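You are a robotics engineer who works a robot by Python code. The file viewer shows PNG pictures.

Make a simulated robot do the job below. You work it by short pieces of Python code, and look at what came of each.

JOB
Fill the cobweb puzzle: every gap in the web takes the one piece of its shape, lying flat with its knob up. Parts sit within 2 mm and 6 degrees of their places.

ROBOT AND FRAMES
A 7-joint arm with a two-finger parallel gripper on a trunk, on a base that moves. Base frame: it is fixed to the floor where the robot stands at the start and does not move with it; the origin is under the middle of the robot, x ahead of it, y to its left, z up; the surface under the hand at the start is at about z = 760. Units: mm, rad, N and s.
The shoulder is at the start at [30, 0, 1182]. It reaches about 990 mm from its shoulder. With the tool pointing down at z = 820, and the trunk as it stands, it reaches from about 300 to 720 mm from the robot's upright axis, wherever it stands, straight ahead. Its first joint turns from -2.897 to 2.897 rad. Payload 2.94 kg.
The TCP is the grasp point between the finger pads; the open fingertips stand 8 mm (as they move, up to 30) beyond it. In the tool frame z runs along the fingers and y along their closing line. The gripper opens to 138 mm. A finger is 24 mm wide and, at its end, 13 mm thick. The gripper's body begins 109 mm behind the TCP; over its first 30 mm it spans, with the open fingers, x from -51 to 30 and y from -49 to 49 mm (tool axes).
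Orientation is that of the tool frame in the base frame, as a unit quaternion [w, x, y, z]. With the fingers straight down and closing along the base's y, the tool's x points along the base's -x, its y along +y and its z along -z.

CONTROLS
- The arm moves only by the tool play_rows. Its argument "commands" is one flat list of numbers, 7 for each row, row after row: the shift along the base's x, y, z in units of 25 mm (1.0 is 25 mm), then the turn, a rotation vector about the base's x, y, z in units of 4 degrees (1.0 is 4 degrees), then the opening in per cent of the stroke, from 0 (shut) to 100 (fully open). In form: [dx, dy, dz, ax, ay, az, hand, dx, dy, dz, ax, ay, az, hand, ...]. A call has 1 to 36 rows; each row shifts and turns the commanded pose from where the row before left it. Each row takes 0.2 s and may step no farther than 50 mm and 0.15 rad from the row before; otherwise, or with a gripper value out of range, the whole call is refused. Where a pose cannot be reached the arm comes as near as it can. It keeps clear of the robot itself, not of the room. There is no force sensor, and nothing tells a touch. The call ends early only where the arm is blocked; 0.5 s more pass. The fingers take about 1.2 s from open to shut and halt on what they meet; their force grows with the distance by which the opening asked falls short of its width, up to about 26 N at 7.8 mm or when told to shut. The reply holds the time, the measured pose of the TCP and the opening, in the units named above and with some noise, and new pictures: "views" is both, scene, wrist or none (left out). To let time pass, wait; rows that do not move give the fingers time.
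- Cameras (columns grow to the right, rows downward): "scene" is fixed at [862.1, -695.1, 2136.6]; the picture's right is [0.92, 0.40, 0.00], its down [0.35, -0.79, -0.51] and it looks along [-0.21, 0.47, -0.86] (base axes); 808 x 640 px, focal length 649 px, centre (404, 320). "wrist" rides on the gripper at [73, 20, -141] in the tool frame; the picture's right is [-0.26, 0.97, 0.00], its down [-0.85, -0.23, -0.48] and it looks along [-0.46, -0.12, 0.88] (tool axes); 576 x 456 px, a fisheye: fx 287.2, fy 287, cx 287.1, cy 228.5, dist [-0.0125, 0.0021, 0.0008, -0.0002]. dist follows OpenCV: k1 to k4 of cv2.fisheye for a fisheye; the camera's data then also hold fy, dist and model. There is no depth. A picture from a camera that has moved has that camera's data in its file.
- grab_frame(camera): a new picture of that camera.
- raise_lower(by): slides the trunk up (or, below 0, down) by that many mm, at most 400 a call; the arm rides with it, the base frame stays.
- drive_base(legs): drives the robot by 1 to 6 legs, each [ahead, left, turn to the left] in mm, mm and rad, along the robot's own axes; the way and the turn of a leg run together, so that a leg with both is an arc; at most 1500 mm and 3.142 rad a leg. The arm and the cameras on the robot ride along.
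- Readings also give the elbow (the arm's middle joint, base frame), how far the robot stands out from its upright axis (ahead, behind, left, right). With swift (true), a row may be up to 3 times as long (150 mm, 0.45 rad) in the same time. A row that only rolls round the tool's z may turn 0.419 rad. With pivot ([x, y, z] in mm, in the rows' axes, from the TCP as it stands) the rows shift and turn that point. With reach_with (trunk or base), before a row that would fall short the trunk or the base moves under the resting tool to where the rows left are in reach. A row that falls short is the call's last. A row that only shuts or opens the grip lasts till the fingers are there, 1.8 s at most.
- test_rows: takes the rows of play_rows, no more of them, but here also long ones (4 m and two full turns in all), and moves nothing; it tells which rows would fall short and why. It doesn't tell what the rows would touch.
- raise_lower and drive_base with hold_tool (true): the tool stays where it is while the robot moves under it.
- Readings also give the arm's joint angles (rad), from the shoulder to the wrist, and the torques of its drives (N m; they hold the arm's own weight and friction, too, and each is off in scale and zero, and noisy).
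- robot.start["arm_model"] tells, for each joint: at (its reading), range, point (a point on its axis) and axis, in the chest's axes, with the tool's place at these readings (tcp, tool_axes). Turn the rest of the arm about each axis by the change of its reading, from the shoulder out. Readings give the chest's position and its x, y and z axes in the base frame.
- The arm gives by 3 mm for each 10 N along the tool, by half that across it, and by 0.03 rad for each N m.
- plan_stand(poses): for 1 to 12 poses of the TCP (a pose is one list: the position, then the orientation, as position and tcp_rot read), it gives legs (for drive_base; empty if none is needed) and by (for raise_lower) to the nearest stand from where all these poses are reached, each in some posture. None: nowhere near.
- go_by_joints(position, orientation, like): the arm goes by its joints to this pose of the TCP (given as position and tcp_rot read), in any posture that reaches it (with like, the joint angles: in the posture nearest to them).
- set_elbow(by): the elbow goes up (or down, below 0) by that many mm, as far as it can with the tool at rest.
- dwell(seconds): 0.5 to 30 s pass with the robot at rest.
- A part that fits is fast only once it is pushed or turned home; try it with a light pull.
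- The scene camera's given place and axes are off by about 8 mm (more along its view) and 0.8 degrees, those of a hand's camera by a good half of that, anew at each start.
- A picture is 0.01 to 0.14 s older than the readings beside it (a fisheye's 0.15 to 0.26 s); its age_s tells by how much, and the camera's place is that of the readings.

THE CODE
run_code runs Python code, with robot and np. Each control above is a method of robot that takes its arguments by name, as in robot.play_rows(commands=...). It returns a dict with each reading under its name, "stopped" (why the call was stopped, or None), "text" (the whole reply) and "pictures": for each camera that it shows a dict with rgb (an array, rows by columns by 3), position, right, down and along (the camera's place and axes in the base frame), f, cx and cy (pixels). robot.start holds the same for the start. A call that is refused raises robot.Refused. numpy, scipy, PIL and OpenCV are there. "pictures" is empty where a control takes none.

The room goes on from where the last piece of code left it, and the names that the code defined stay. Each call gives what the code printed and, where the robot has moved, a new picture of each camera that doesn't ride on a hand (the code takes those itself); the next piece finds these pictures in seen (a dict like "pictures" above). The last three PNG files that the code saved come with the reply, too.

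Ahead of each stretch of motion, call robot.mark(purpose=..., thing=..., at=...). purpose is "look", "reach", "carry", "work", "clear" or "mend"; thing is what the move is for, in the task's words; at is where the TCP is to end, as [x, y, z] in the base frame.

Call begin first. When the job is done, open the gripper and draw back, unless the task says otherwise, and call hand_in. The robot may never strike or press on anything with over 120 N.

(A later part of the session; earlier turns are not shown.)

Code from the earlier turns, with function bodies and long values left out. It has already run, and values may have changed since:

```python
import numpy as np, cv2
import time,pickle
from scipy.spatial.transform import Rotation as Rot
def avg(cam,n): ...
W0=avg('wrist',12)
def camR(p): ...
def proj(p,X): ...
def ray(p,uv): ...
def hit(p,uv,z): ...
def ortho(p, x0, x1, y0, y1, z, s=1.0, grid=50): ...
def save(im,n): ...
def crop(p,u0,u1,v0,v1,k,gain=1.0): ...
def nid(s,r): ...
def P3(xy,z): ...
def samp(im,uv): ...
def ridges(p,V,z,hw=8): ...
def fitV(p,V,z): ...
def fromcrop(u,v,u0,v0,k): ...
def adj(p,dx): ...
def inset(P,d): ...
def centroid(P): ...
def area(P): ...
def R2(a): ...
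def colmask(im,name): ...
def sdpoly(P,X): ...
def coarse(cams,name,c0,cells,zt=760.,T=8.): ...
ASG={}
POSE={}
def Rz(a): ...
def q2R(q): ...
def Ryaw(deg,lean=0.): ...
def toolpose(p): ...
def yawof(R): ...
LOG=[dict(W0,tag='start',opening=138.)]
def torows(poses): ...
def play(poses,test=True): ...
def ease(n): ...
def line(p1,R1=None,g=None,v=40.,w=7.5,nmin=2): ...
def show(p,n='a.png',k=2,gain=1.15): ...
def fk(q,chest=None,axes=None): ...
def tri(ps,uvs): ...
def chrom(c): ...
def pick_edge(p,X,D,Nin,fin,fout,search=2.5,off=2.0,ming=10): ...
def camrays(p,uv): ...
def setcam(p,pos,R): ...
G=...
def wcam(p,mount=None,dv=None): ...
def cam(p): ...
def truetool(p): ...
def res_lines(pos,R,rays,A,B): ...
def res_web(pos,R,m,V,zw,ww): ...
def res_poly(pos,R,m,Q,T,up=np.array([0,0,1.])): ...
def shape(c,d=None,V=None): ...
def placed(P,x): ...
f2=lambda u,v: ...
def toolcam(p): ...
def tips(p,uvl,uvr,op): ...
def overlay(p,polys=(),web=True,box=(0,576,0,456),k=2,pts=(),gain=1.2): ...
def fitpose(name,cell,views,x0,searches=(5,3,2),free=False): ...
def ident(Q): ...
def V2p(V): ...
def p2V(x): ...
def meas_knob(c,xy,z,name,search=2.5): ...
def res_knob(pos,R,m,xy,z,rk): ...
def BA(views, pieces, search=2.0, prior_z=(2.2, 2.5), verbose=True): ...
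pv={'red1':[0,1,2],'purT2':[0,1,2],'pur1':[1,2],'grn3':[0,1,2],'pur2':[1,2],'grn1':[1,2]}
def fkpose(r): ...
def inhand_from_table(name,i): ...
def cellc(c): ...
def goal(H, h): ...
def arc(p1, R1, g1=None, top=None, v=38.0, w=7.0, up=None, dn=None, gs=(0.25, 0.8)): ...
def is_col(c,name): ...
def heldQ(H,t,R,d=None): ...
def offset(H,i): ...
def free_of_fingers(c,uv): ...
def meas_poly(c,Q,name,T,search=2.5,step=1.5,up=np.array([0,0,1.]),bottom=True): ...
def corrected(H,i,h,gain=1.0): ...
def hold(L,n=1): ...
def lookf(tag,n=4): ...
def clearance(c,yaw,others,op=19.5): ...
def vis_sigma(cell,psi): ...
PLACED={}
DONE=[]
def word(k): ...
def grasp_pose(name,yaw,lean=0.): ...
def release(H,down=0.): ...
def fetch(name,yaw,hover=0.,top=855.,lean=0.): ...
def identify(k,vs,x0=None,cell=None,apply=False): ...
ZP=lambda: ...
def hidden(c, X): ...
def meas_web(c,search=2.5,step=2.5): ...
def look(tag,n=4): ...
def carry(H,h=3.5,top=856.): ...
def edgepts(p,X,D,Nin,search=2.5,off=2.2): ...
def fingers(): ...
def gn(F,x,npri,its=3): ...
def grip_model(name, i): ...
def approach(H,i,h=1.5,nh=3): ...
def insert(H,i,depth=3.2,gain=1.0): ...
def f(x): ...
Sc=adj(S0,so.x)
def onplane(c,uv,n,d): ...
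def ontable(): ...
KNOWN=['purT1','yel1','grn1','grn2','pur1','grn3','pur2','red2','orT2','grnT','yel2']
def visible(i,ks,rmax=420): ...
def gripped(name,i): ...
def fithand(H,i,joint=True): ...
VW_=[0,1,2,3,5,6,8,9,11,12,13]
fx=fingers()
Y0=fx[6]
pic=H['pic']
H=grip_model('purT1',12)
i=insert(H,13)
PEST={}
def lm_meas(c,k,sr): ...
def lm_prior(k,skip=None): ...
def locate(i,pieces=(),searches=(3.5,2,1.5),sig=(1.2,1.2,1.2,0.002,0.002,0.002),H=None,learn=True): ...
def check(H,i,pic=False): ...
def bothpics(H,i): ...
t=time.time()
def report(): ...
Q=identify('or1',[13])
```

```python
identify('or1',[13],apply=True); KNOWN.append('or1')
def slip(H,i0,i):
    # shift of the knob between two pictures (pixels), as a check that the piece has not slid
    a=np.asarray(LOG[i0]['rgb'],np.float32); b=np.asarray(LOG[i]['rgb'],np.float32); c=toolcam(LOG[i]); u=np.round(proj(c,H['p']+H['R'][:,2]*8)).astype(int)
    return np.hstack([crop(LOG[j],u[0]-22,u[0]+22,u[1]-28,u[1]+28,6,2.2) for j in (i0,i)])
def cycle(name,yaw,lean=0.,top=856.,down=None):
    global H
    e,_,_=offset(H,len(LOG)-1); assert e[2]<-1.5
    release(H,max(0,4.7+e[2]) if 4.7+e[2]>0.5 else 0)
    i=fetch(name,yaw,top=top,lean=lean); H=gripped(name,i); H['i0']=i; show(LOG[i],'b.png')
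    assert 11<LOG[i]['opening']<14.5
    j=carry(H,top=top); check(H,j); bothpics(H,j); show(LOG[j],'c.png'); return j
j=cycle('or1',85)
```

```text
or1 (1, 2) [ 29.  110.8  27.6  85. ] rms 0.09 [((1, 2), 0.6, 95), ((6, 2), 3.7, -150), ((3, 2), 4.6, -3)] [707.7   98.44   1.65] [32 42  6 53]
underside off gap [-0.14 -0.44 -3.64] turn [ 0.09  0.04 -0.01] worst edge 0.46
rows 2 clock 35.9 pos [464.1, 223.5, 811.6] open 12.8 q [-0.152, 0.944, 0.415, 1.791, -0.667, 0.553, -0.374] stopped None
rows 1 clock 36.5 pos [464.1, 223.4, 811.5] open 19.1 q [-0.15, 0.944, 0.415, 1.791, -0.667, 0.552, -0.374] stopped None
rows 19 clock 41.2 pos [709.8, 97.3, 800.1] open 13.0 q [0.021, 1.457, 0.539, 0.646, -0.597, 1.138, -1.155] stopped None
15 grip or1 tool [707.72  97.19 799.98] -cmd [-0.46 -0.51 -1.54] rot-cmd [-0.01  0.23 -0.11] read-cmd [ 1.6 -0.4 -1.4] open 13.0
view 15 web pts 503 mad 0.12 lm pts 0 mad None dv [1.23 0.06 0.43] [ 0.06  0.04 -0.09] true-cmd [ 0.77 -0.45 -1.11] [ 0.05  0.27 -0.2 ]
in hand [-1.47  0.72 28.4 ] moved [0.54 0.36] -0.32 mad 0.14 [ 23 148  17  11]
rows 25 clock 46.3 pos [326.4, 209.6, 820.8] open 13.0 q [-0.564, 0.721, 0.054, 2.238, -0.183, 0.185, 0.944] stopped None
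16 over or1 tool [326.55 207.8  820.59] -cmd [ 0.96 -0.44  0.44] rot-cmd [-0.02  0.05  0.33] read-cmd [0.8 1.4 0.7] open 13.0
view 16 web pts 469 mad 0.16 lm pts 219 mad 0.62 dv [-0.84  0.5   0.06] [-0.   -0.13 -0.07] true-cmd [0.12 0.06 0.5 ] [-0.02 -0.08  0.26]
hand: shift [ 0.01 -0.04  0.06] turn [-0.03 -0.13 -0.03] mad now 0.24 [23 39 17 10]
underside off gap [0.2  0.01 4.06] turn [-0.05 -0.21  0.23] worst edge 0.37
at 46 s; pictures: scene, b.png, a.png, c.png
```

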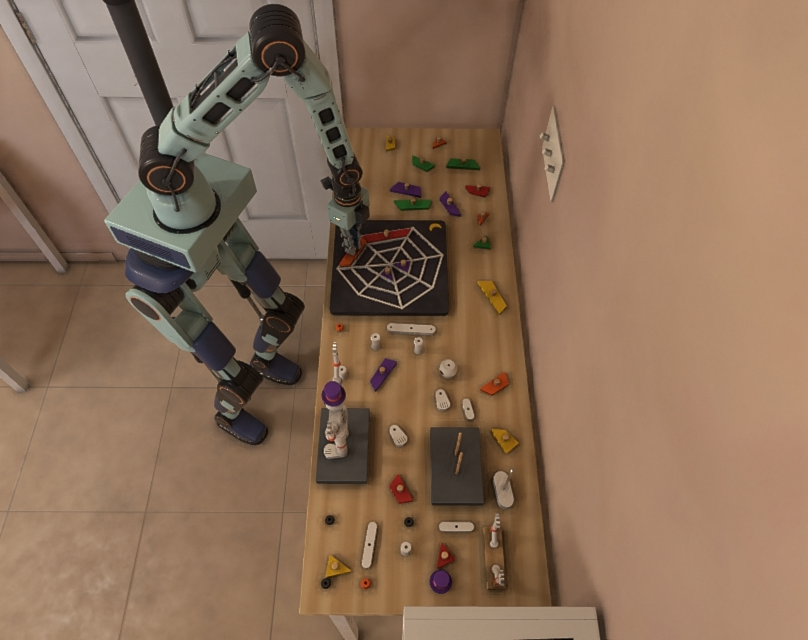

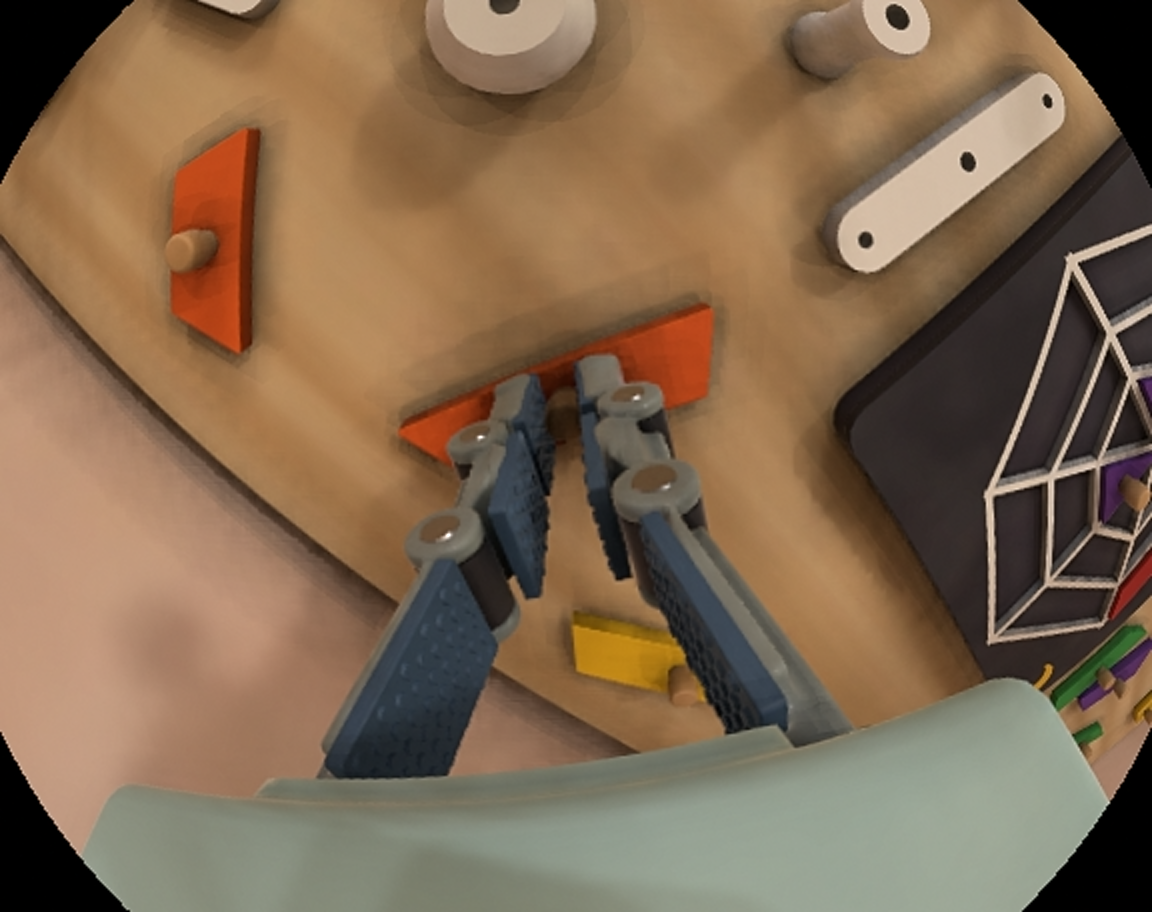

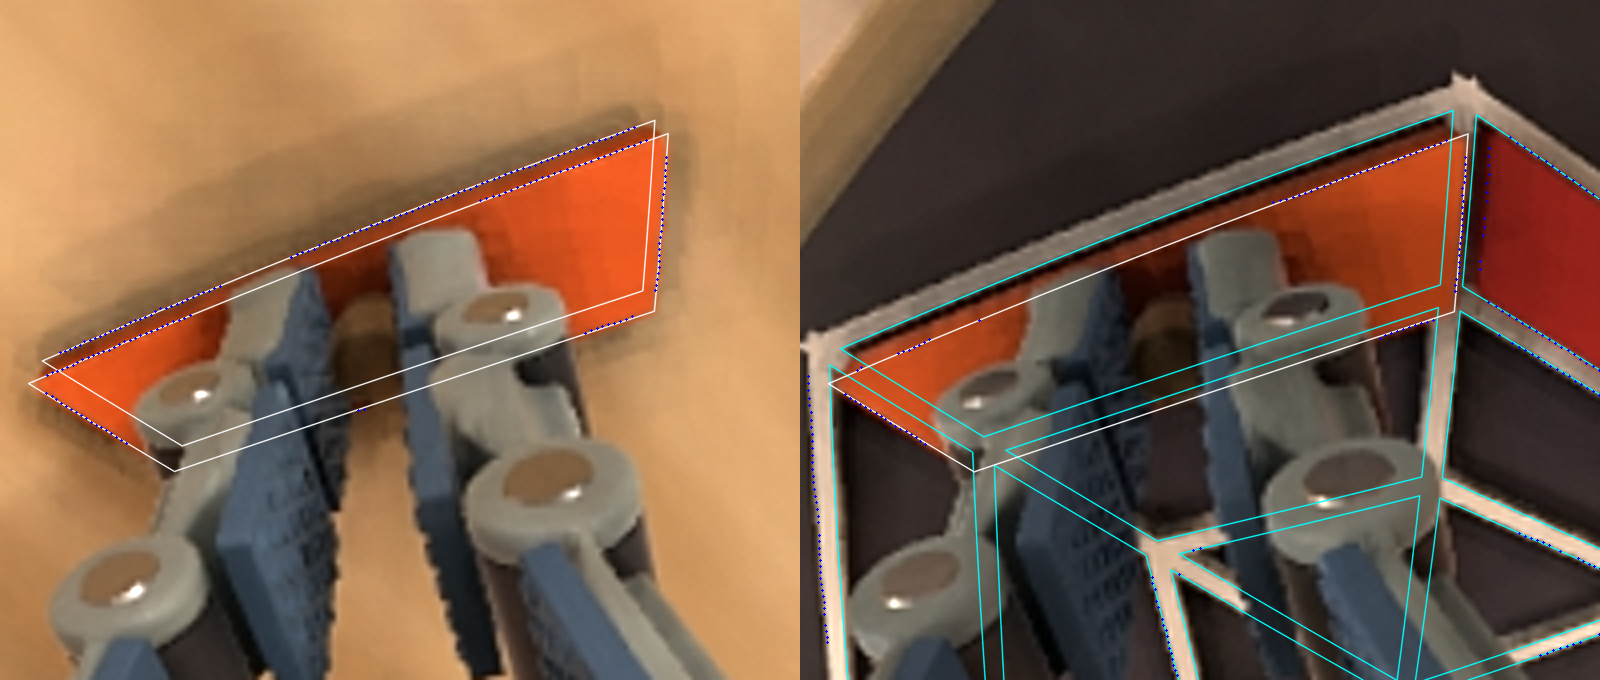

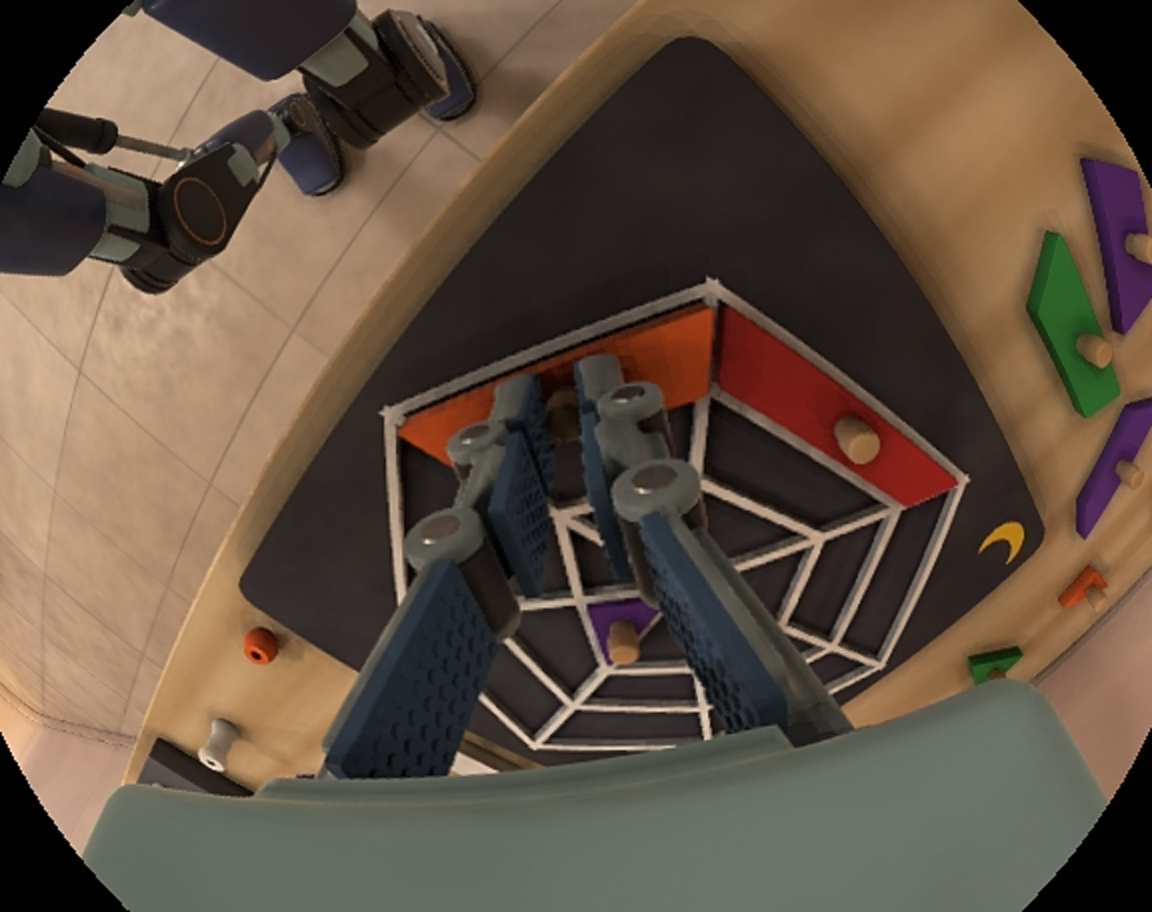

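```python
def seat(j,gain=1.0):
    i=insert(H,j,gain=gain); o=check(H,i); bothpics(H,i); print(LOG[i]['fkq'],LOG[j]['fkq']); return i
i=seat(16,0.7)
identify('or2',[15],apply=True)
```

```text
rows 6 clock 47.6 pos [326.0, 208.1, 814.0] open 13.0 q [-0.569, 0.742, 0.049, 2.231, -0.18, 0.169, 0.949] stopped None
17 in or1 tool [325.61 209.82 812.19] -cmd [ 0.07  1.61 -0.7 ] rot-cmd [-0.12 -0.14 -0.  ] read-cmd [ 0.5 -0.1  1.1] open 13.0
view 17 web pts 475 mad 0.16 lm pts 226 mad 0.46 dv [ 0.19 -1.47  0.86] [-0.   -0.08  0.  ] true-cmd [0.26 0.14 0.16] [-0.12 -0.22  0.  ]
hand: shift [ 0.01 -0.04  0.  ] turn [ 0.03 -0.15 -0.04] mad now 0.21 [23 63 14 10]
underside off gap [ 0.26  0.03 -3.6 ] turn [-0.04 -0.16 -0.27] worst edge 0.46
[-0.39, -12.17, 0.31, -2.64, 0.09, 0.02, 0.0] [-0.19, -11.73, 0.44, -3.29, 0.11, 0.18, -0.01]
or2 (6, 1) [33.7 77.2 31.7 49.4] rms 0.08 [((6, 1), 0.3, 89), ((1, 1), 1.7, -27), ((3, 1), 3.6, -123)] [797.58   1.21   1.56] [19 96 17 20]
at 48 s; pictures: scene, a.png
```

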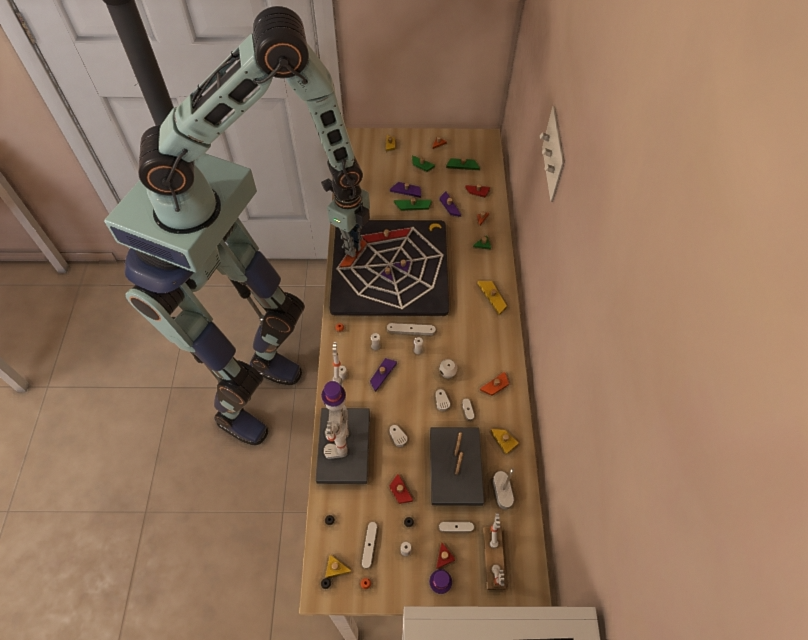

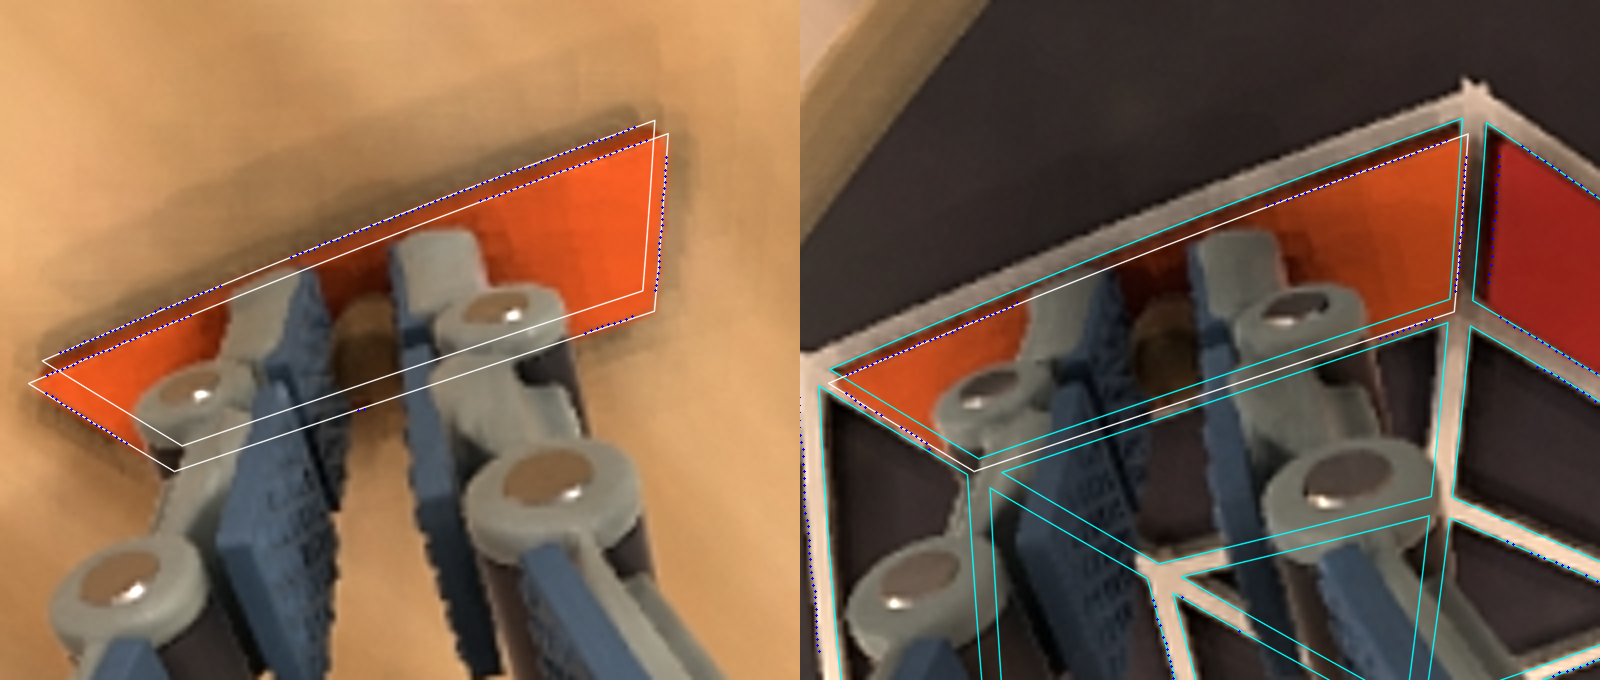

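```python
KNOWN.append('or2')
def corrected(H,i,h,gain=1.0):
    t,R=truetool(LOG[i]); gp,gR=goal(H,h); cp,cR=LOG[i]['cmd']
    rv=Rot.from_matrix(gR@R.T).as_rotvec(); soft=lambda a,b:a*np.where(np.abs(a)<2*b,0.5,1-b/np.maximum(np.abs(a),1e-9))
    rv=soft(rv,np.radians([0.2,0.2,0.13])); Q=Rot.from_rotvec(rv).as_matrix()
    und=lambda t,R:t+R@(H['p']-H['R'][:,2]*G['T'])
    d=np.r_[cellc(ASG[H['name']]),G['zw']+h]-und(t,Q@R); d[:2]*=gain
    return cp+d,Q@cR
def seat(j,gain=1.0,depth=4.2):
    i=insert(H,j,depth,gain); o=check(H,i); bothpics(H,i); print(LOG[i]['fkq'],LOG[j]['fkq']); return i
def cycle(name,yaw,lean=0.,top=856.):
    global H
    e,_,_=offset(H,len(LOG)-1); assert e[2]<-1.5
    release(H,4.7+e[2] if 4.7+e[2]>0.9 else 0)
    i=fetch(name,yaw,top=top,lean=lean); H=gripped(name,i); H['i0']=i; show(LOG[i],'b.png')
    assert 11<LOG[i]['opening']<14.5
    j=carry(H,top=top); check(H,j); bothpics(H,j); show(LOG[j],'c.png'); return j
j=cycle('grn3',-45)
```

```text
underside off gap [ 0.26  0.03 -3.6 ] turn [-0.04 -0.16 -0.27] worst edge 0.46
rows 2 clock 48.1 pos [326.4, 208.7, 811.5] open 13.0 q [-0.569, 0.745, 0.047, 2.229, -0.18, 0.168, 0.949] stopped None
rows 1 clock 48.7 pos [326.4, 208.7, 811.6] open 19.3 q [-0.569, 0.745, 0.047, 2.229, -0.18, 0.168, 0.949] stopped None
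rows 18 clock 53.0 pos [400.3, 437.5, 801.4] open 12.8 q [-0.906, 1.063, -0.056, 1.417, 0.077, 0.661, 1.6] stopped None
18 grip grn3 tool [400.22 437.77 801.08] -cmd [ 0.1  -0.01 -0.44] rot-cmd [-0.02 -0.08  0.18] read-cmd [ 0.2 -0.3 -0.1] open 12.8
view 18 web pts 234 mad 0.15 lm pts 0 mad None dv [ 0.17 -0.43 -0.11] [-0.03 -0.07 -0.08] true-cmd [ 0.27 -0.44 -0.55] [-0.05 -0.15  0.1 ]
in hand [-0.44  0.7  28.95] moved [ 0.27 -0.18] -0.0 mad 0.29 [25 84 32  7]
rows 36 clock 60.3 pos [451.0, 115.5, 820.2] open 12.8 q [0.152, 0.883, 0.499, 1.983, -0.859, 0.503, -1.012] stopped None
19 over grn3 tool [451.82 115.18 820.21] -cmd [ 0.81 -0.95 -0.5 ] rot-cmd [0.17 0.16 0.17] read-cmd [-0.  -0.6 -0.5] open 12.8
view 19 web pts 324 mad 0.14 lm pts 181 mad 0.29 dv [0.01 0.75 0.39] [ 0.06  0.08 -0.04] true-cmd [ 0.82 -0.2  -0.11] [0.22 0.23 0.14]
hand: shift [ 0.08 -0.01 -0.19] turn [ 0.1   0.02 -0.05] mad now 0.35 [25 38 32  7]
underside off gap [ 0.74 -0.06  3.21] turn [0.32 0.25 0.09] worst edge 0.63
at 60 s; pictures: scene, b.png, a.png, c.png
```

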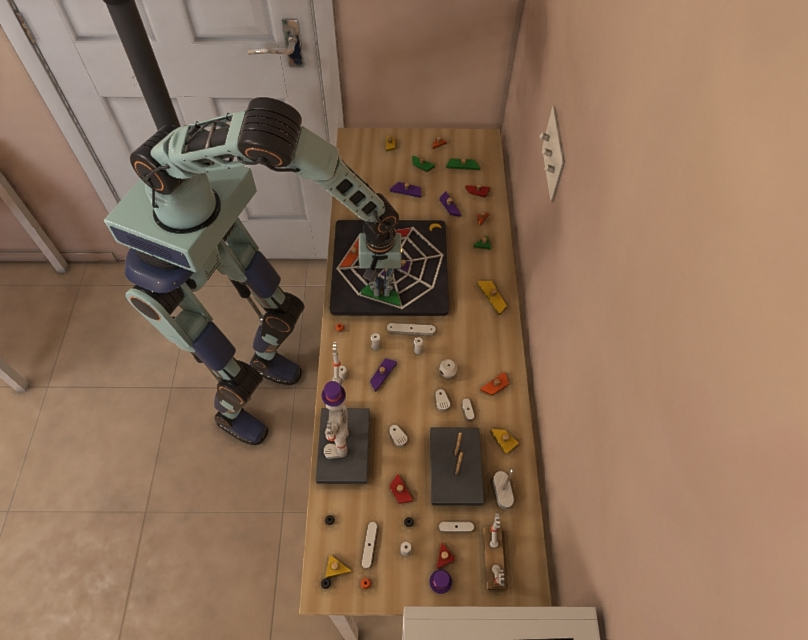

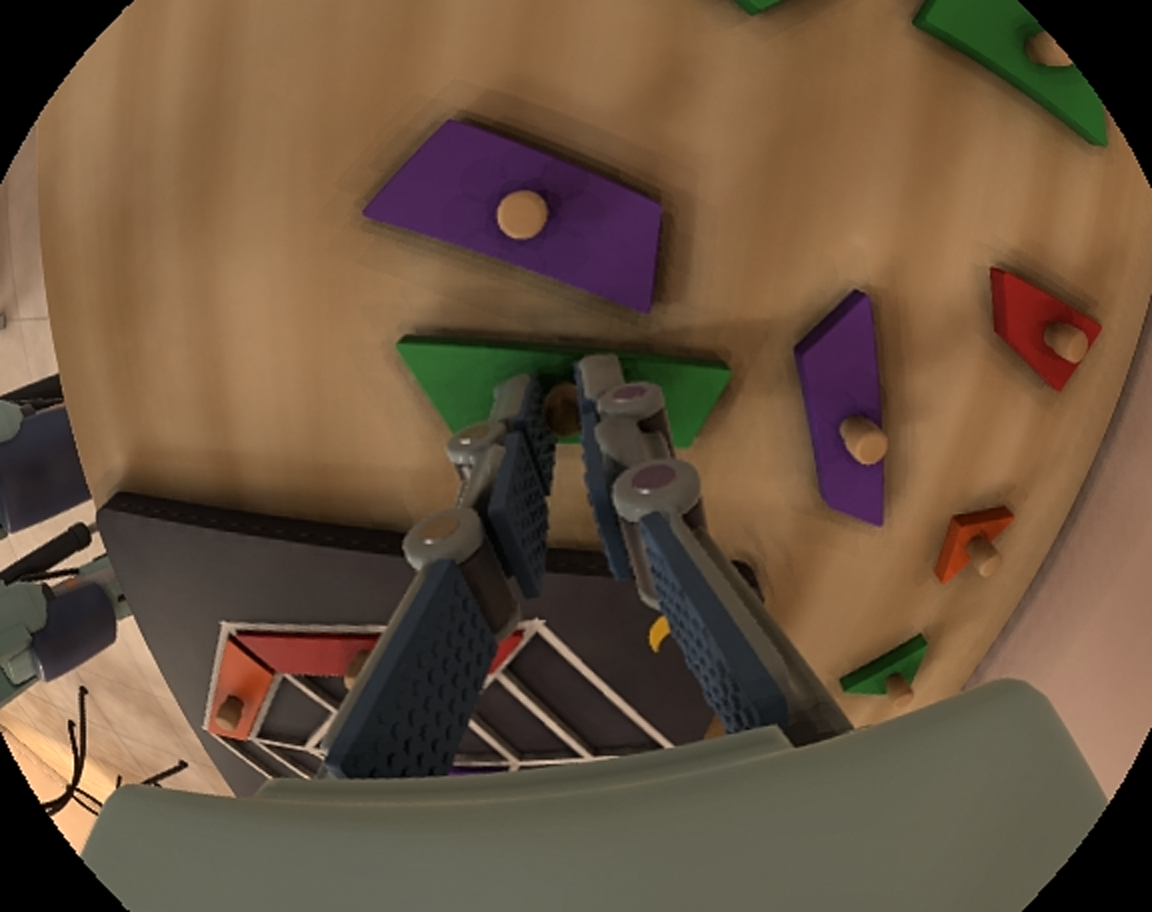

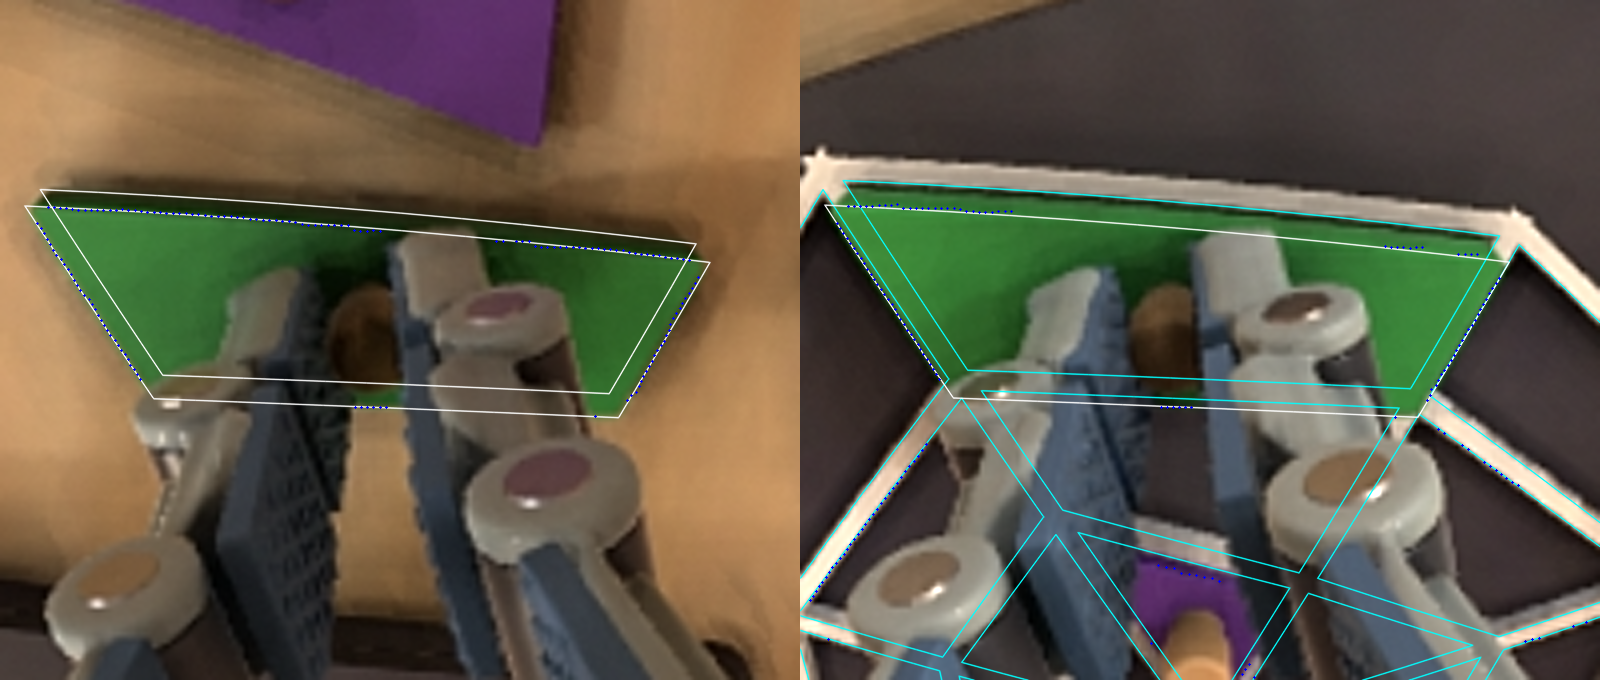

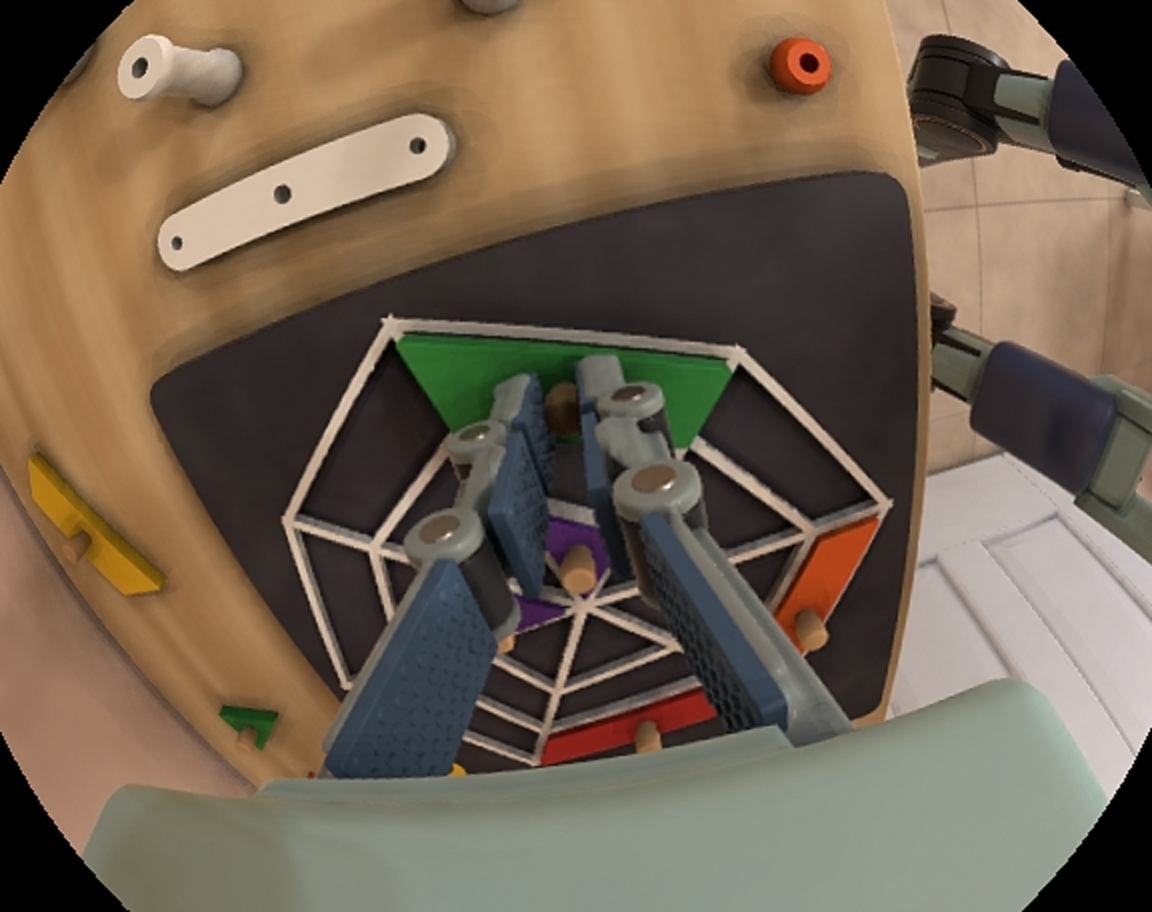

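```python
i=seat(j,0.85)
```

```text
rows 6 clock 61.6 pos [450.3, 115.7, 813.6] open 12.8 q [0.133, 0.895, 0.478, 1.977, -0.874, 0.489, -0.993] stopped None
20 in grn3 tool [451.5  117.42 813.81] -cmd [1.19 1.16 0.51] rot-cmd [0.14 0.04 0.14] read-cmd [-0.  -0.6  0.3] open 12.8
view 20 web pts 318 mad 0.15 lm pts 160 mad 0.21 dv [ 0.26 -1.44 -0.39] [-0.11  0.13 -0.  ] true-cmd [ 1.45 -0.28  0.11] [0.03 0.17 0.14]
hand: shift [ 0.17 -0.07  0.02] turn [0.11 0.03 0.02] mad now 0.44 [25 46 32  7]
underside off gap [ 0.88 -0.28 -3.77] turn [-0.02  0.07  0.12] worst edge 0.63
[0.48, -13.15, 2.32, -3.77, -0.13, 0.56, 0.04] [-0.13, -13.47, 3.36, -3.97, 0.12, 0.14, 0.02]
at 62 s; pictures: scene, a.png
```

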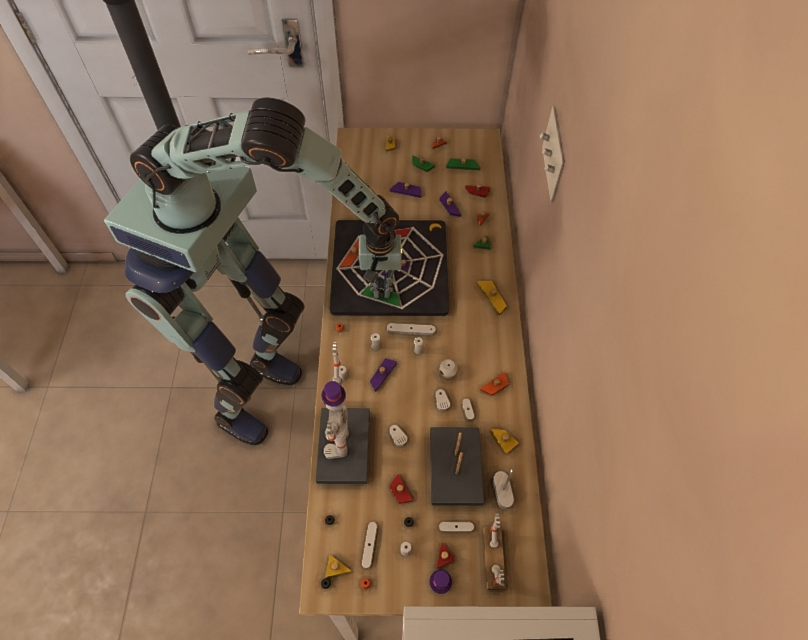

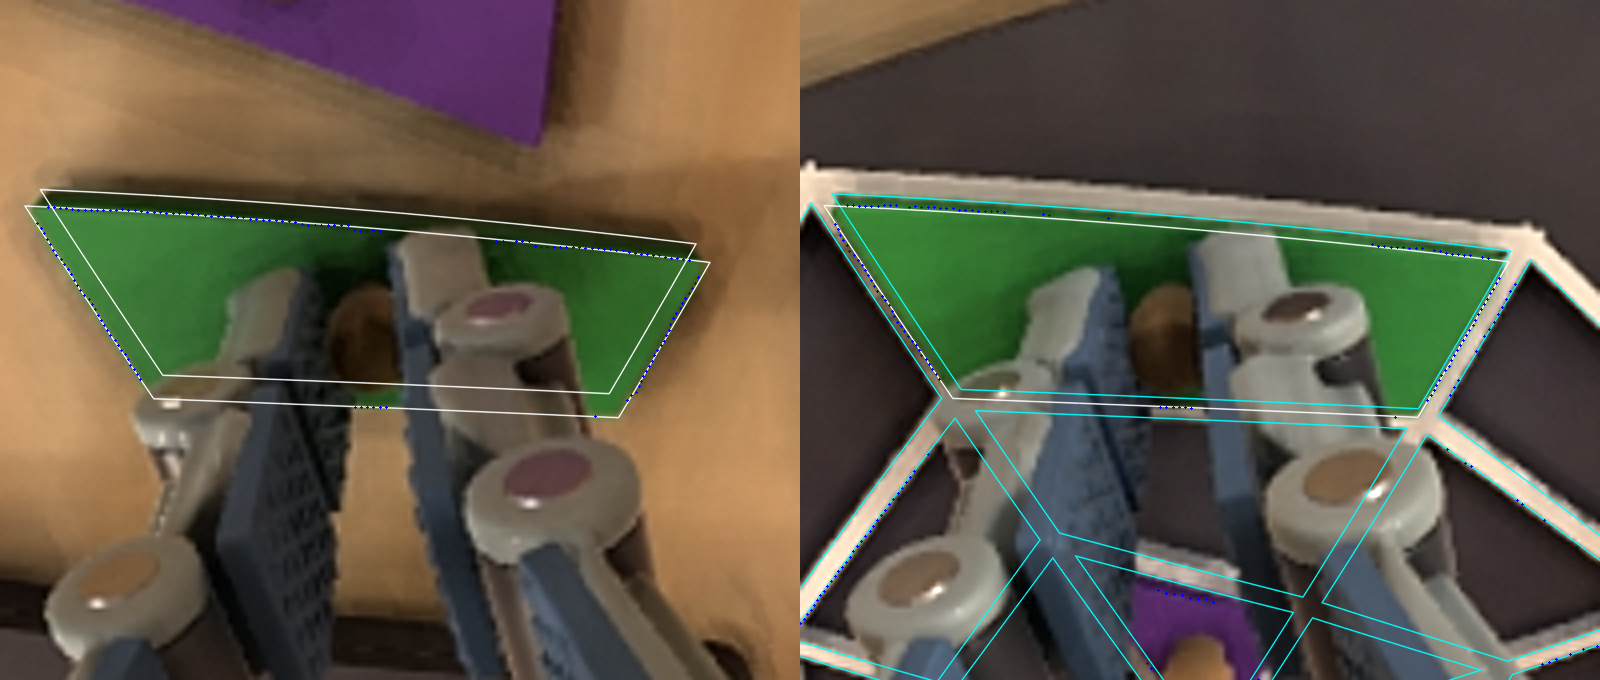

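```python
def cycle(name,yaw,lean=0.,top=856.):
    global H
    e,_,_=offset(H,len(LOG)-1); assert e[2]<-1.5
    release(H,4.7+e[2] if 4.7+e[2]>1.2 else 0)
    i=fetch(name,yaw,top=top,lean=lean); H=gripped(name,i); H['i0']=i; show(LOG[i],'b.png')
    assert 11<LOG[i]['opening']<14.5
    j=carry(H,top=top); check(H,j); bothpics(H,j); show(LOG[j],'c.png'); return j
j=cycle('pur1',75)
```

```text
underside off gap [ 0.88 -0.28 -3.77] turn [-0.02  0.07  0.12] worst edge 0.63
rows 1 clock 62.3 pos [450.2, 114.0, 812.2] open 19.4 q [0.133, 0.894, 0.476, 1.979, -0.876, 0.487, -0.993] stopped None
rows 22 clock 67.2 pos [364.5, 482.7, 802.1] open 12.8 q [-0.7, 1.14, 0.429, 1.354, -0.571, 0.771, 0.014] stopped None
21 grip pur1 tool [363.58 483.27 802.17] -cmd [0.53 1.64 0.66] rot-cmd [ 0.02  0.07 -0.11] read-cmd [1.4 1.1 0.6] open 12.8
view 21 web pts 68 mad 0.15 lm pts 0 mad None dv [ 0.48 -1.17 -0.64] [-0.05  0.02 -0.07] true-cmd [1.01 0.47 0.02] [-0.04  0.08 -0.17]
in hand [-0.08  0.79 29.52] moved [ 0.57 -0.07] 0.01 mad 0.09 [33 91  1  8]
rows 20 clock 71.3 pos [519.3, 155.6, 822.0] open 12.8 q [0.134, 1.031, 0.611, 1.686, -0.852, 0.717, -1.319] stopped None
22 over pur1 tool [520.84 156.58 822.49] -cmd [ 0.81 -0.73  1.21] rot-cmd [-0.1   0.2   0.08] read-cmd [-0.7 -1.7  0.7] open 12.8
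view 22 web pts 397 mad 0.12 lm pts 369 mad 0.28 dv [ 0.02 -0.57 -1.48] [-0.02  0.04 -0.08] true-cmd [ 0.82 -1.31 -0.27] [-0.12  0.24  0.  ]
hand: shift [-0.07  0.17  0.02] turn [-0.12 -0.18  0.  ] mad now 0.31 [33 54  0  9]
underside off gap [ 0.61 -1.23  3.25] turn [-0.24  0.06  0.01] worst edge 1.12
at 71 s; pictures: scene, b.png, a.png, c.png
```

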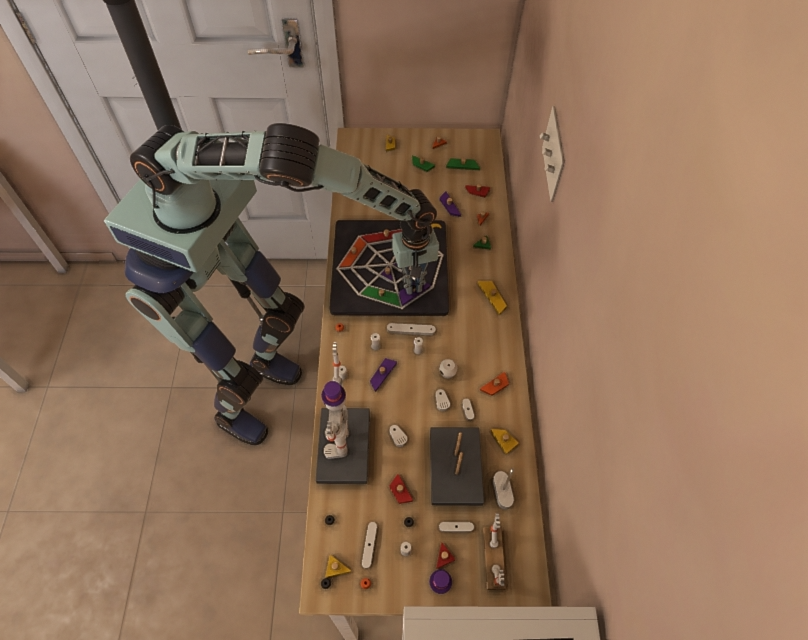

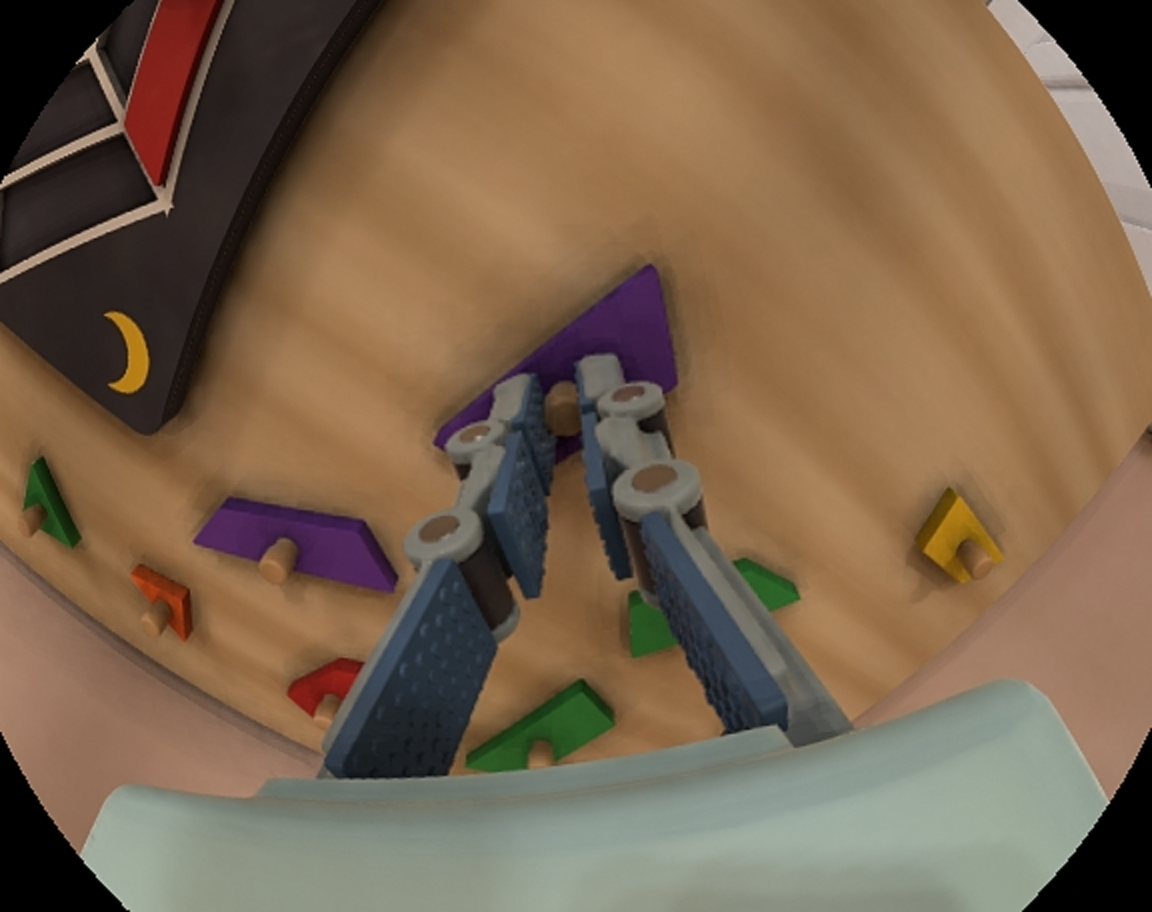

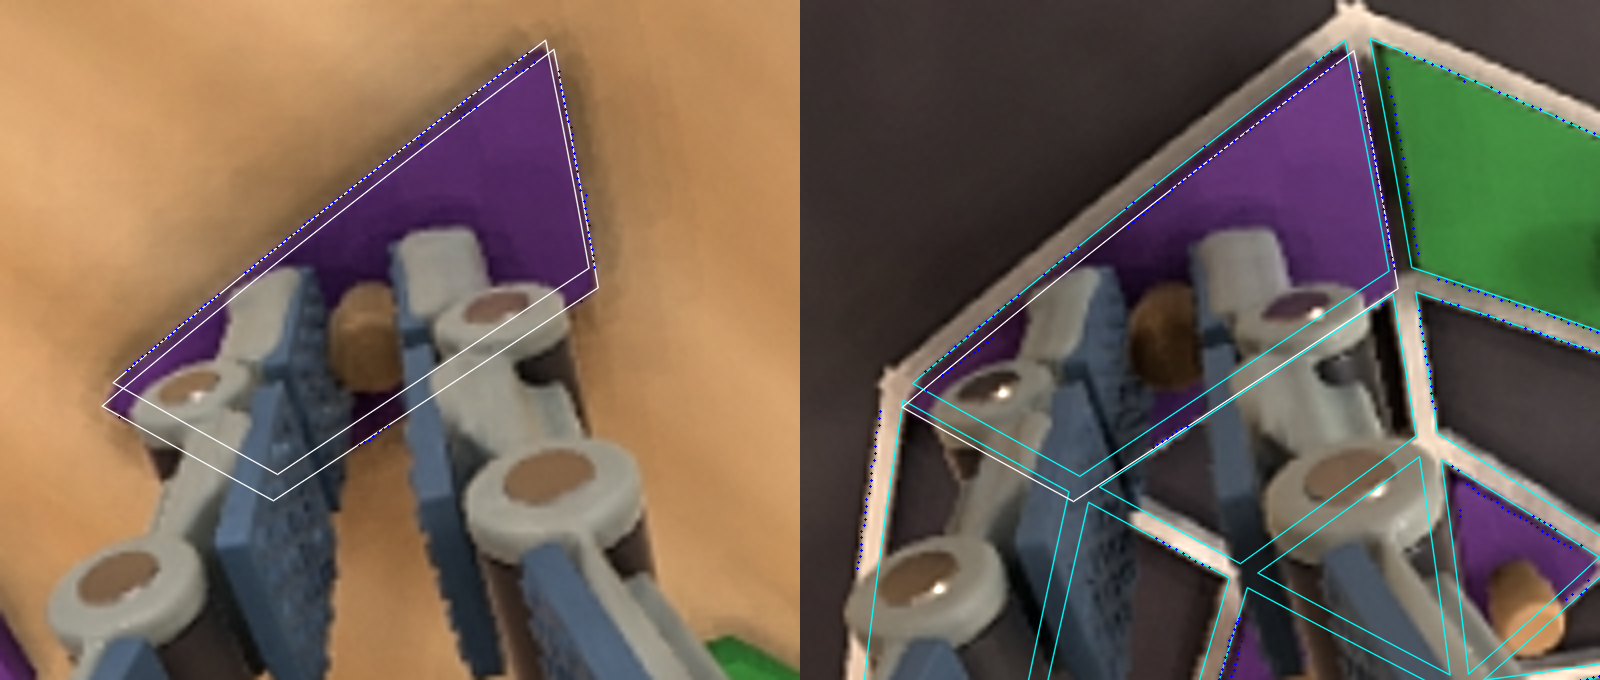

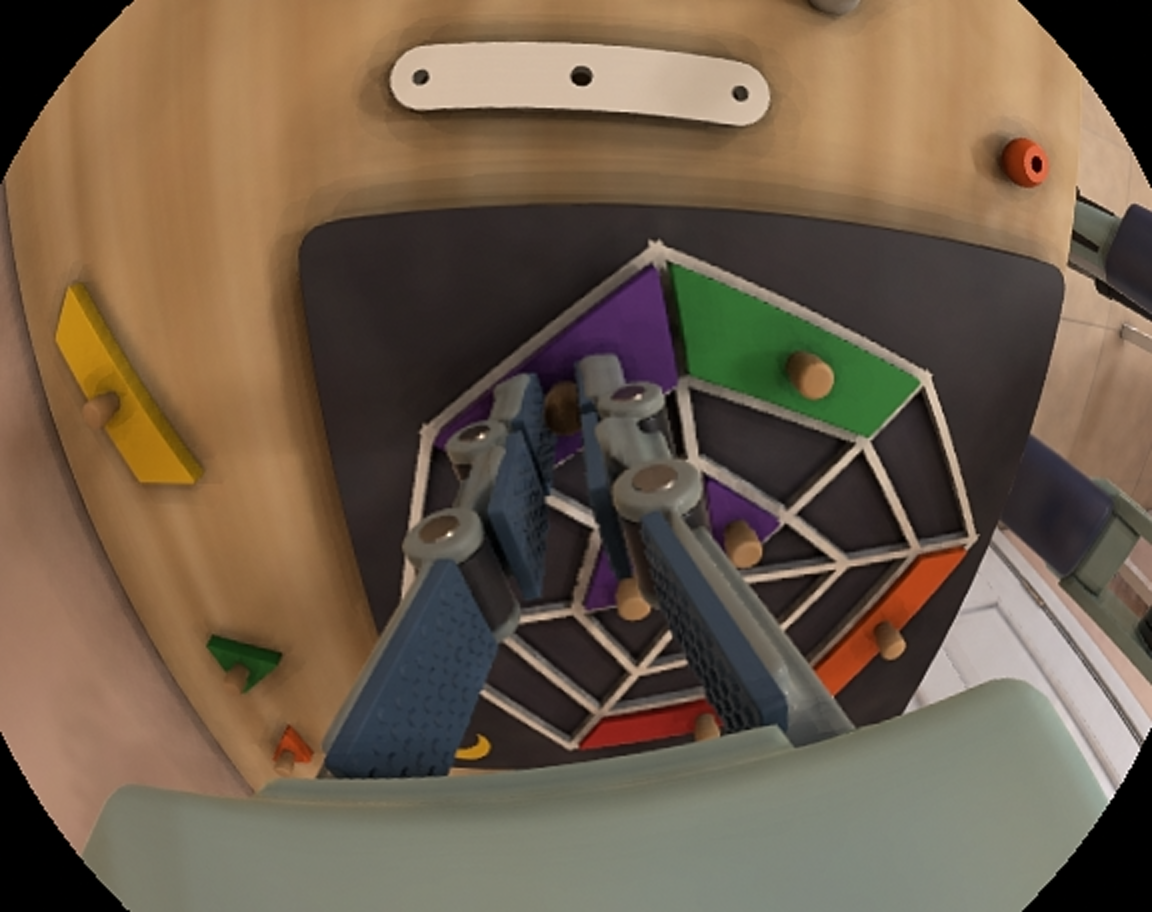

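```python
i=seat(j,1.0)
```

```text
rows 6 clock 72.6 pos [518.5, 156.5, 813.5] open 12.8 q [0.126, 1.044, 0.6, 1.682, -0.859, 0.705, -1.309] stopped None
23 in pur1 tool [519.18 158.19 815.57] -cmd [-0.23 -0.27  1.74] rot-cmd [-0.27  0.13  0.01] read-cmd [-0.9 -2.  -0.3] open 12.8
view 23 web pts 416 mad 0.13 lm pts 381 mad 0.26 dv [ 0.65 -1.12 -1.02] [ 0.07  0.12 -0.06] true-cmd [ 0.42 -1.4   0.72] [-0.2   0.25 -0.05]
hand: shift [-0.01  0.21  0.04] turn [ 0.   -0.04  0.33] mad now 0.74 [33 53  0  9]
underside off gap [-0.36 -0.09 -3.18] turn [-0.08  0.19  0.28] worst edge 0.44
[-2.15, -14.01, 5.25, -4.98, 0.3, -0.54, 0.02] [-0.18, -15.03, 4.91, -5.38, 0.16, 0.21, -0.04]
at 73 s; pictures: scene, a.png
```

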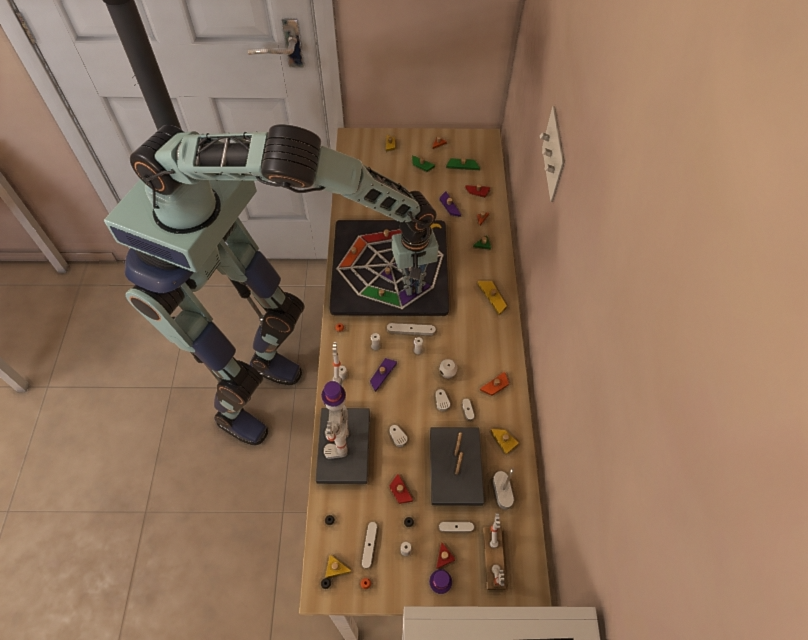

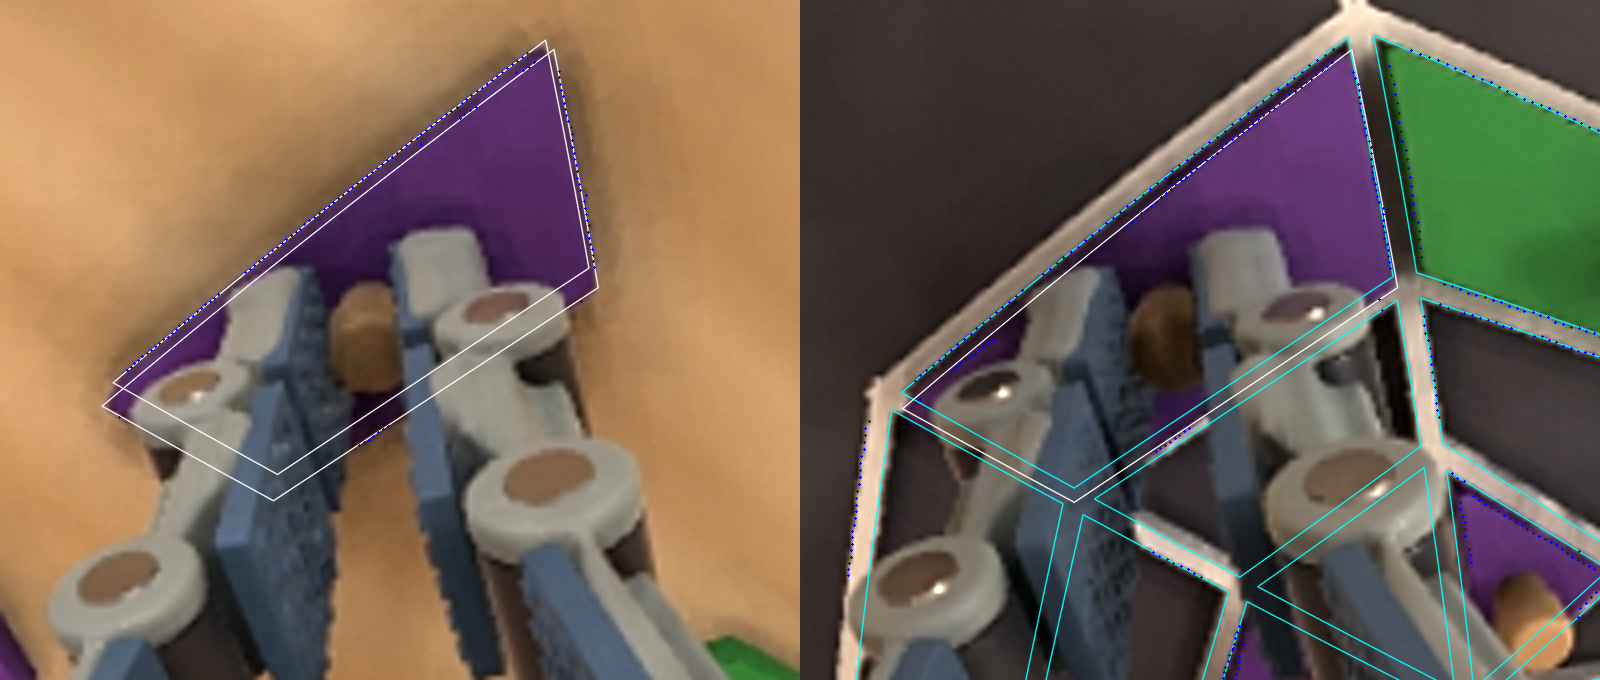

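```python
H2=dict(H); fithand(H2,i,False); offset(H2,i)
save(np.hstack([crop(LOG[v],200,360,120,260,5,1.8) for v in (j,i)]),'a.png')
```

```text
hand: shift [-0.17  0.63 -0.11] turn [ 1.81 -1.31  0.52] mad now 0.22 [33 54  1  9]
underside off gap [-0.32  0.61 -3.33] turn [ 1.72 -1.08  0.47] worst edge 0.87
at 73 s; pictures: a.png
```

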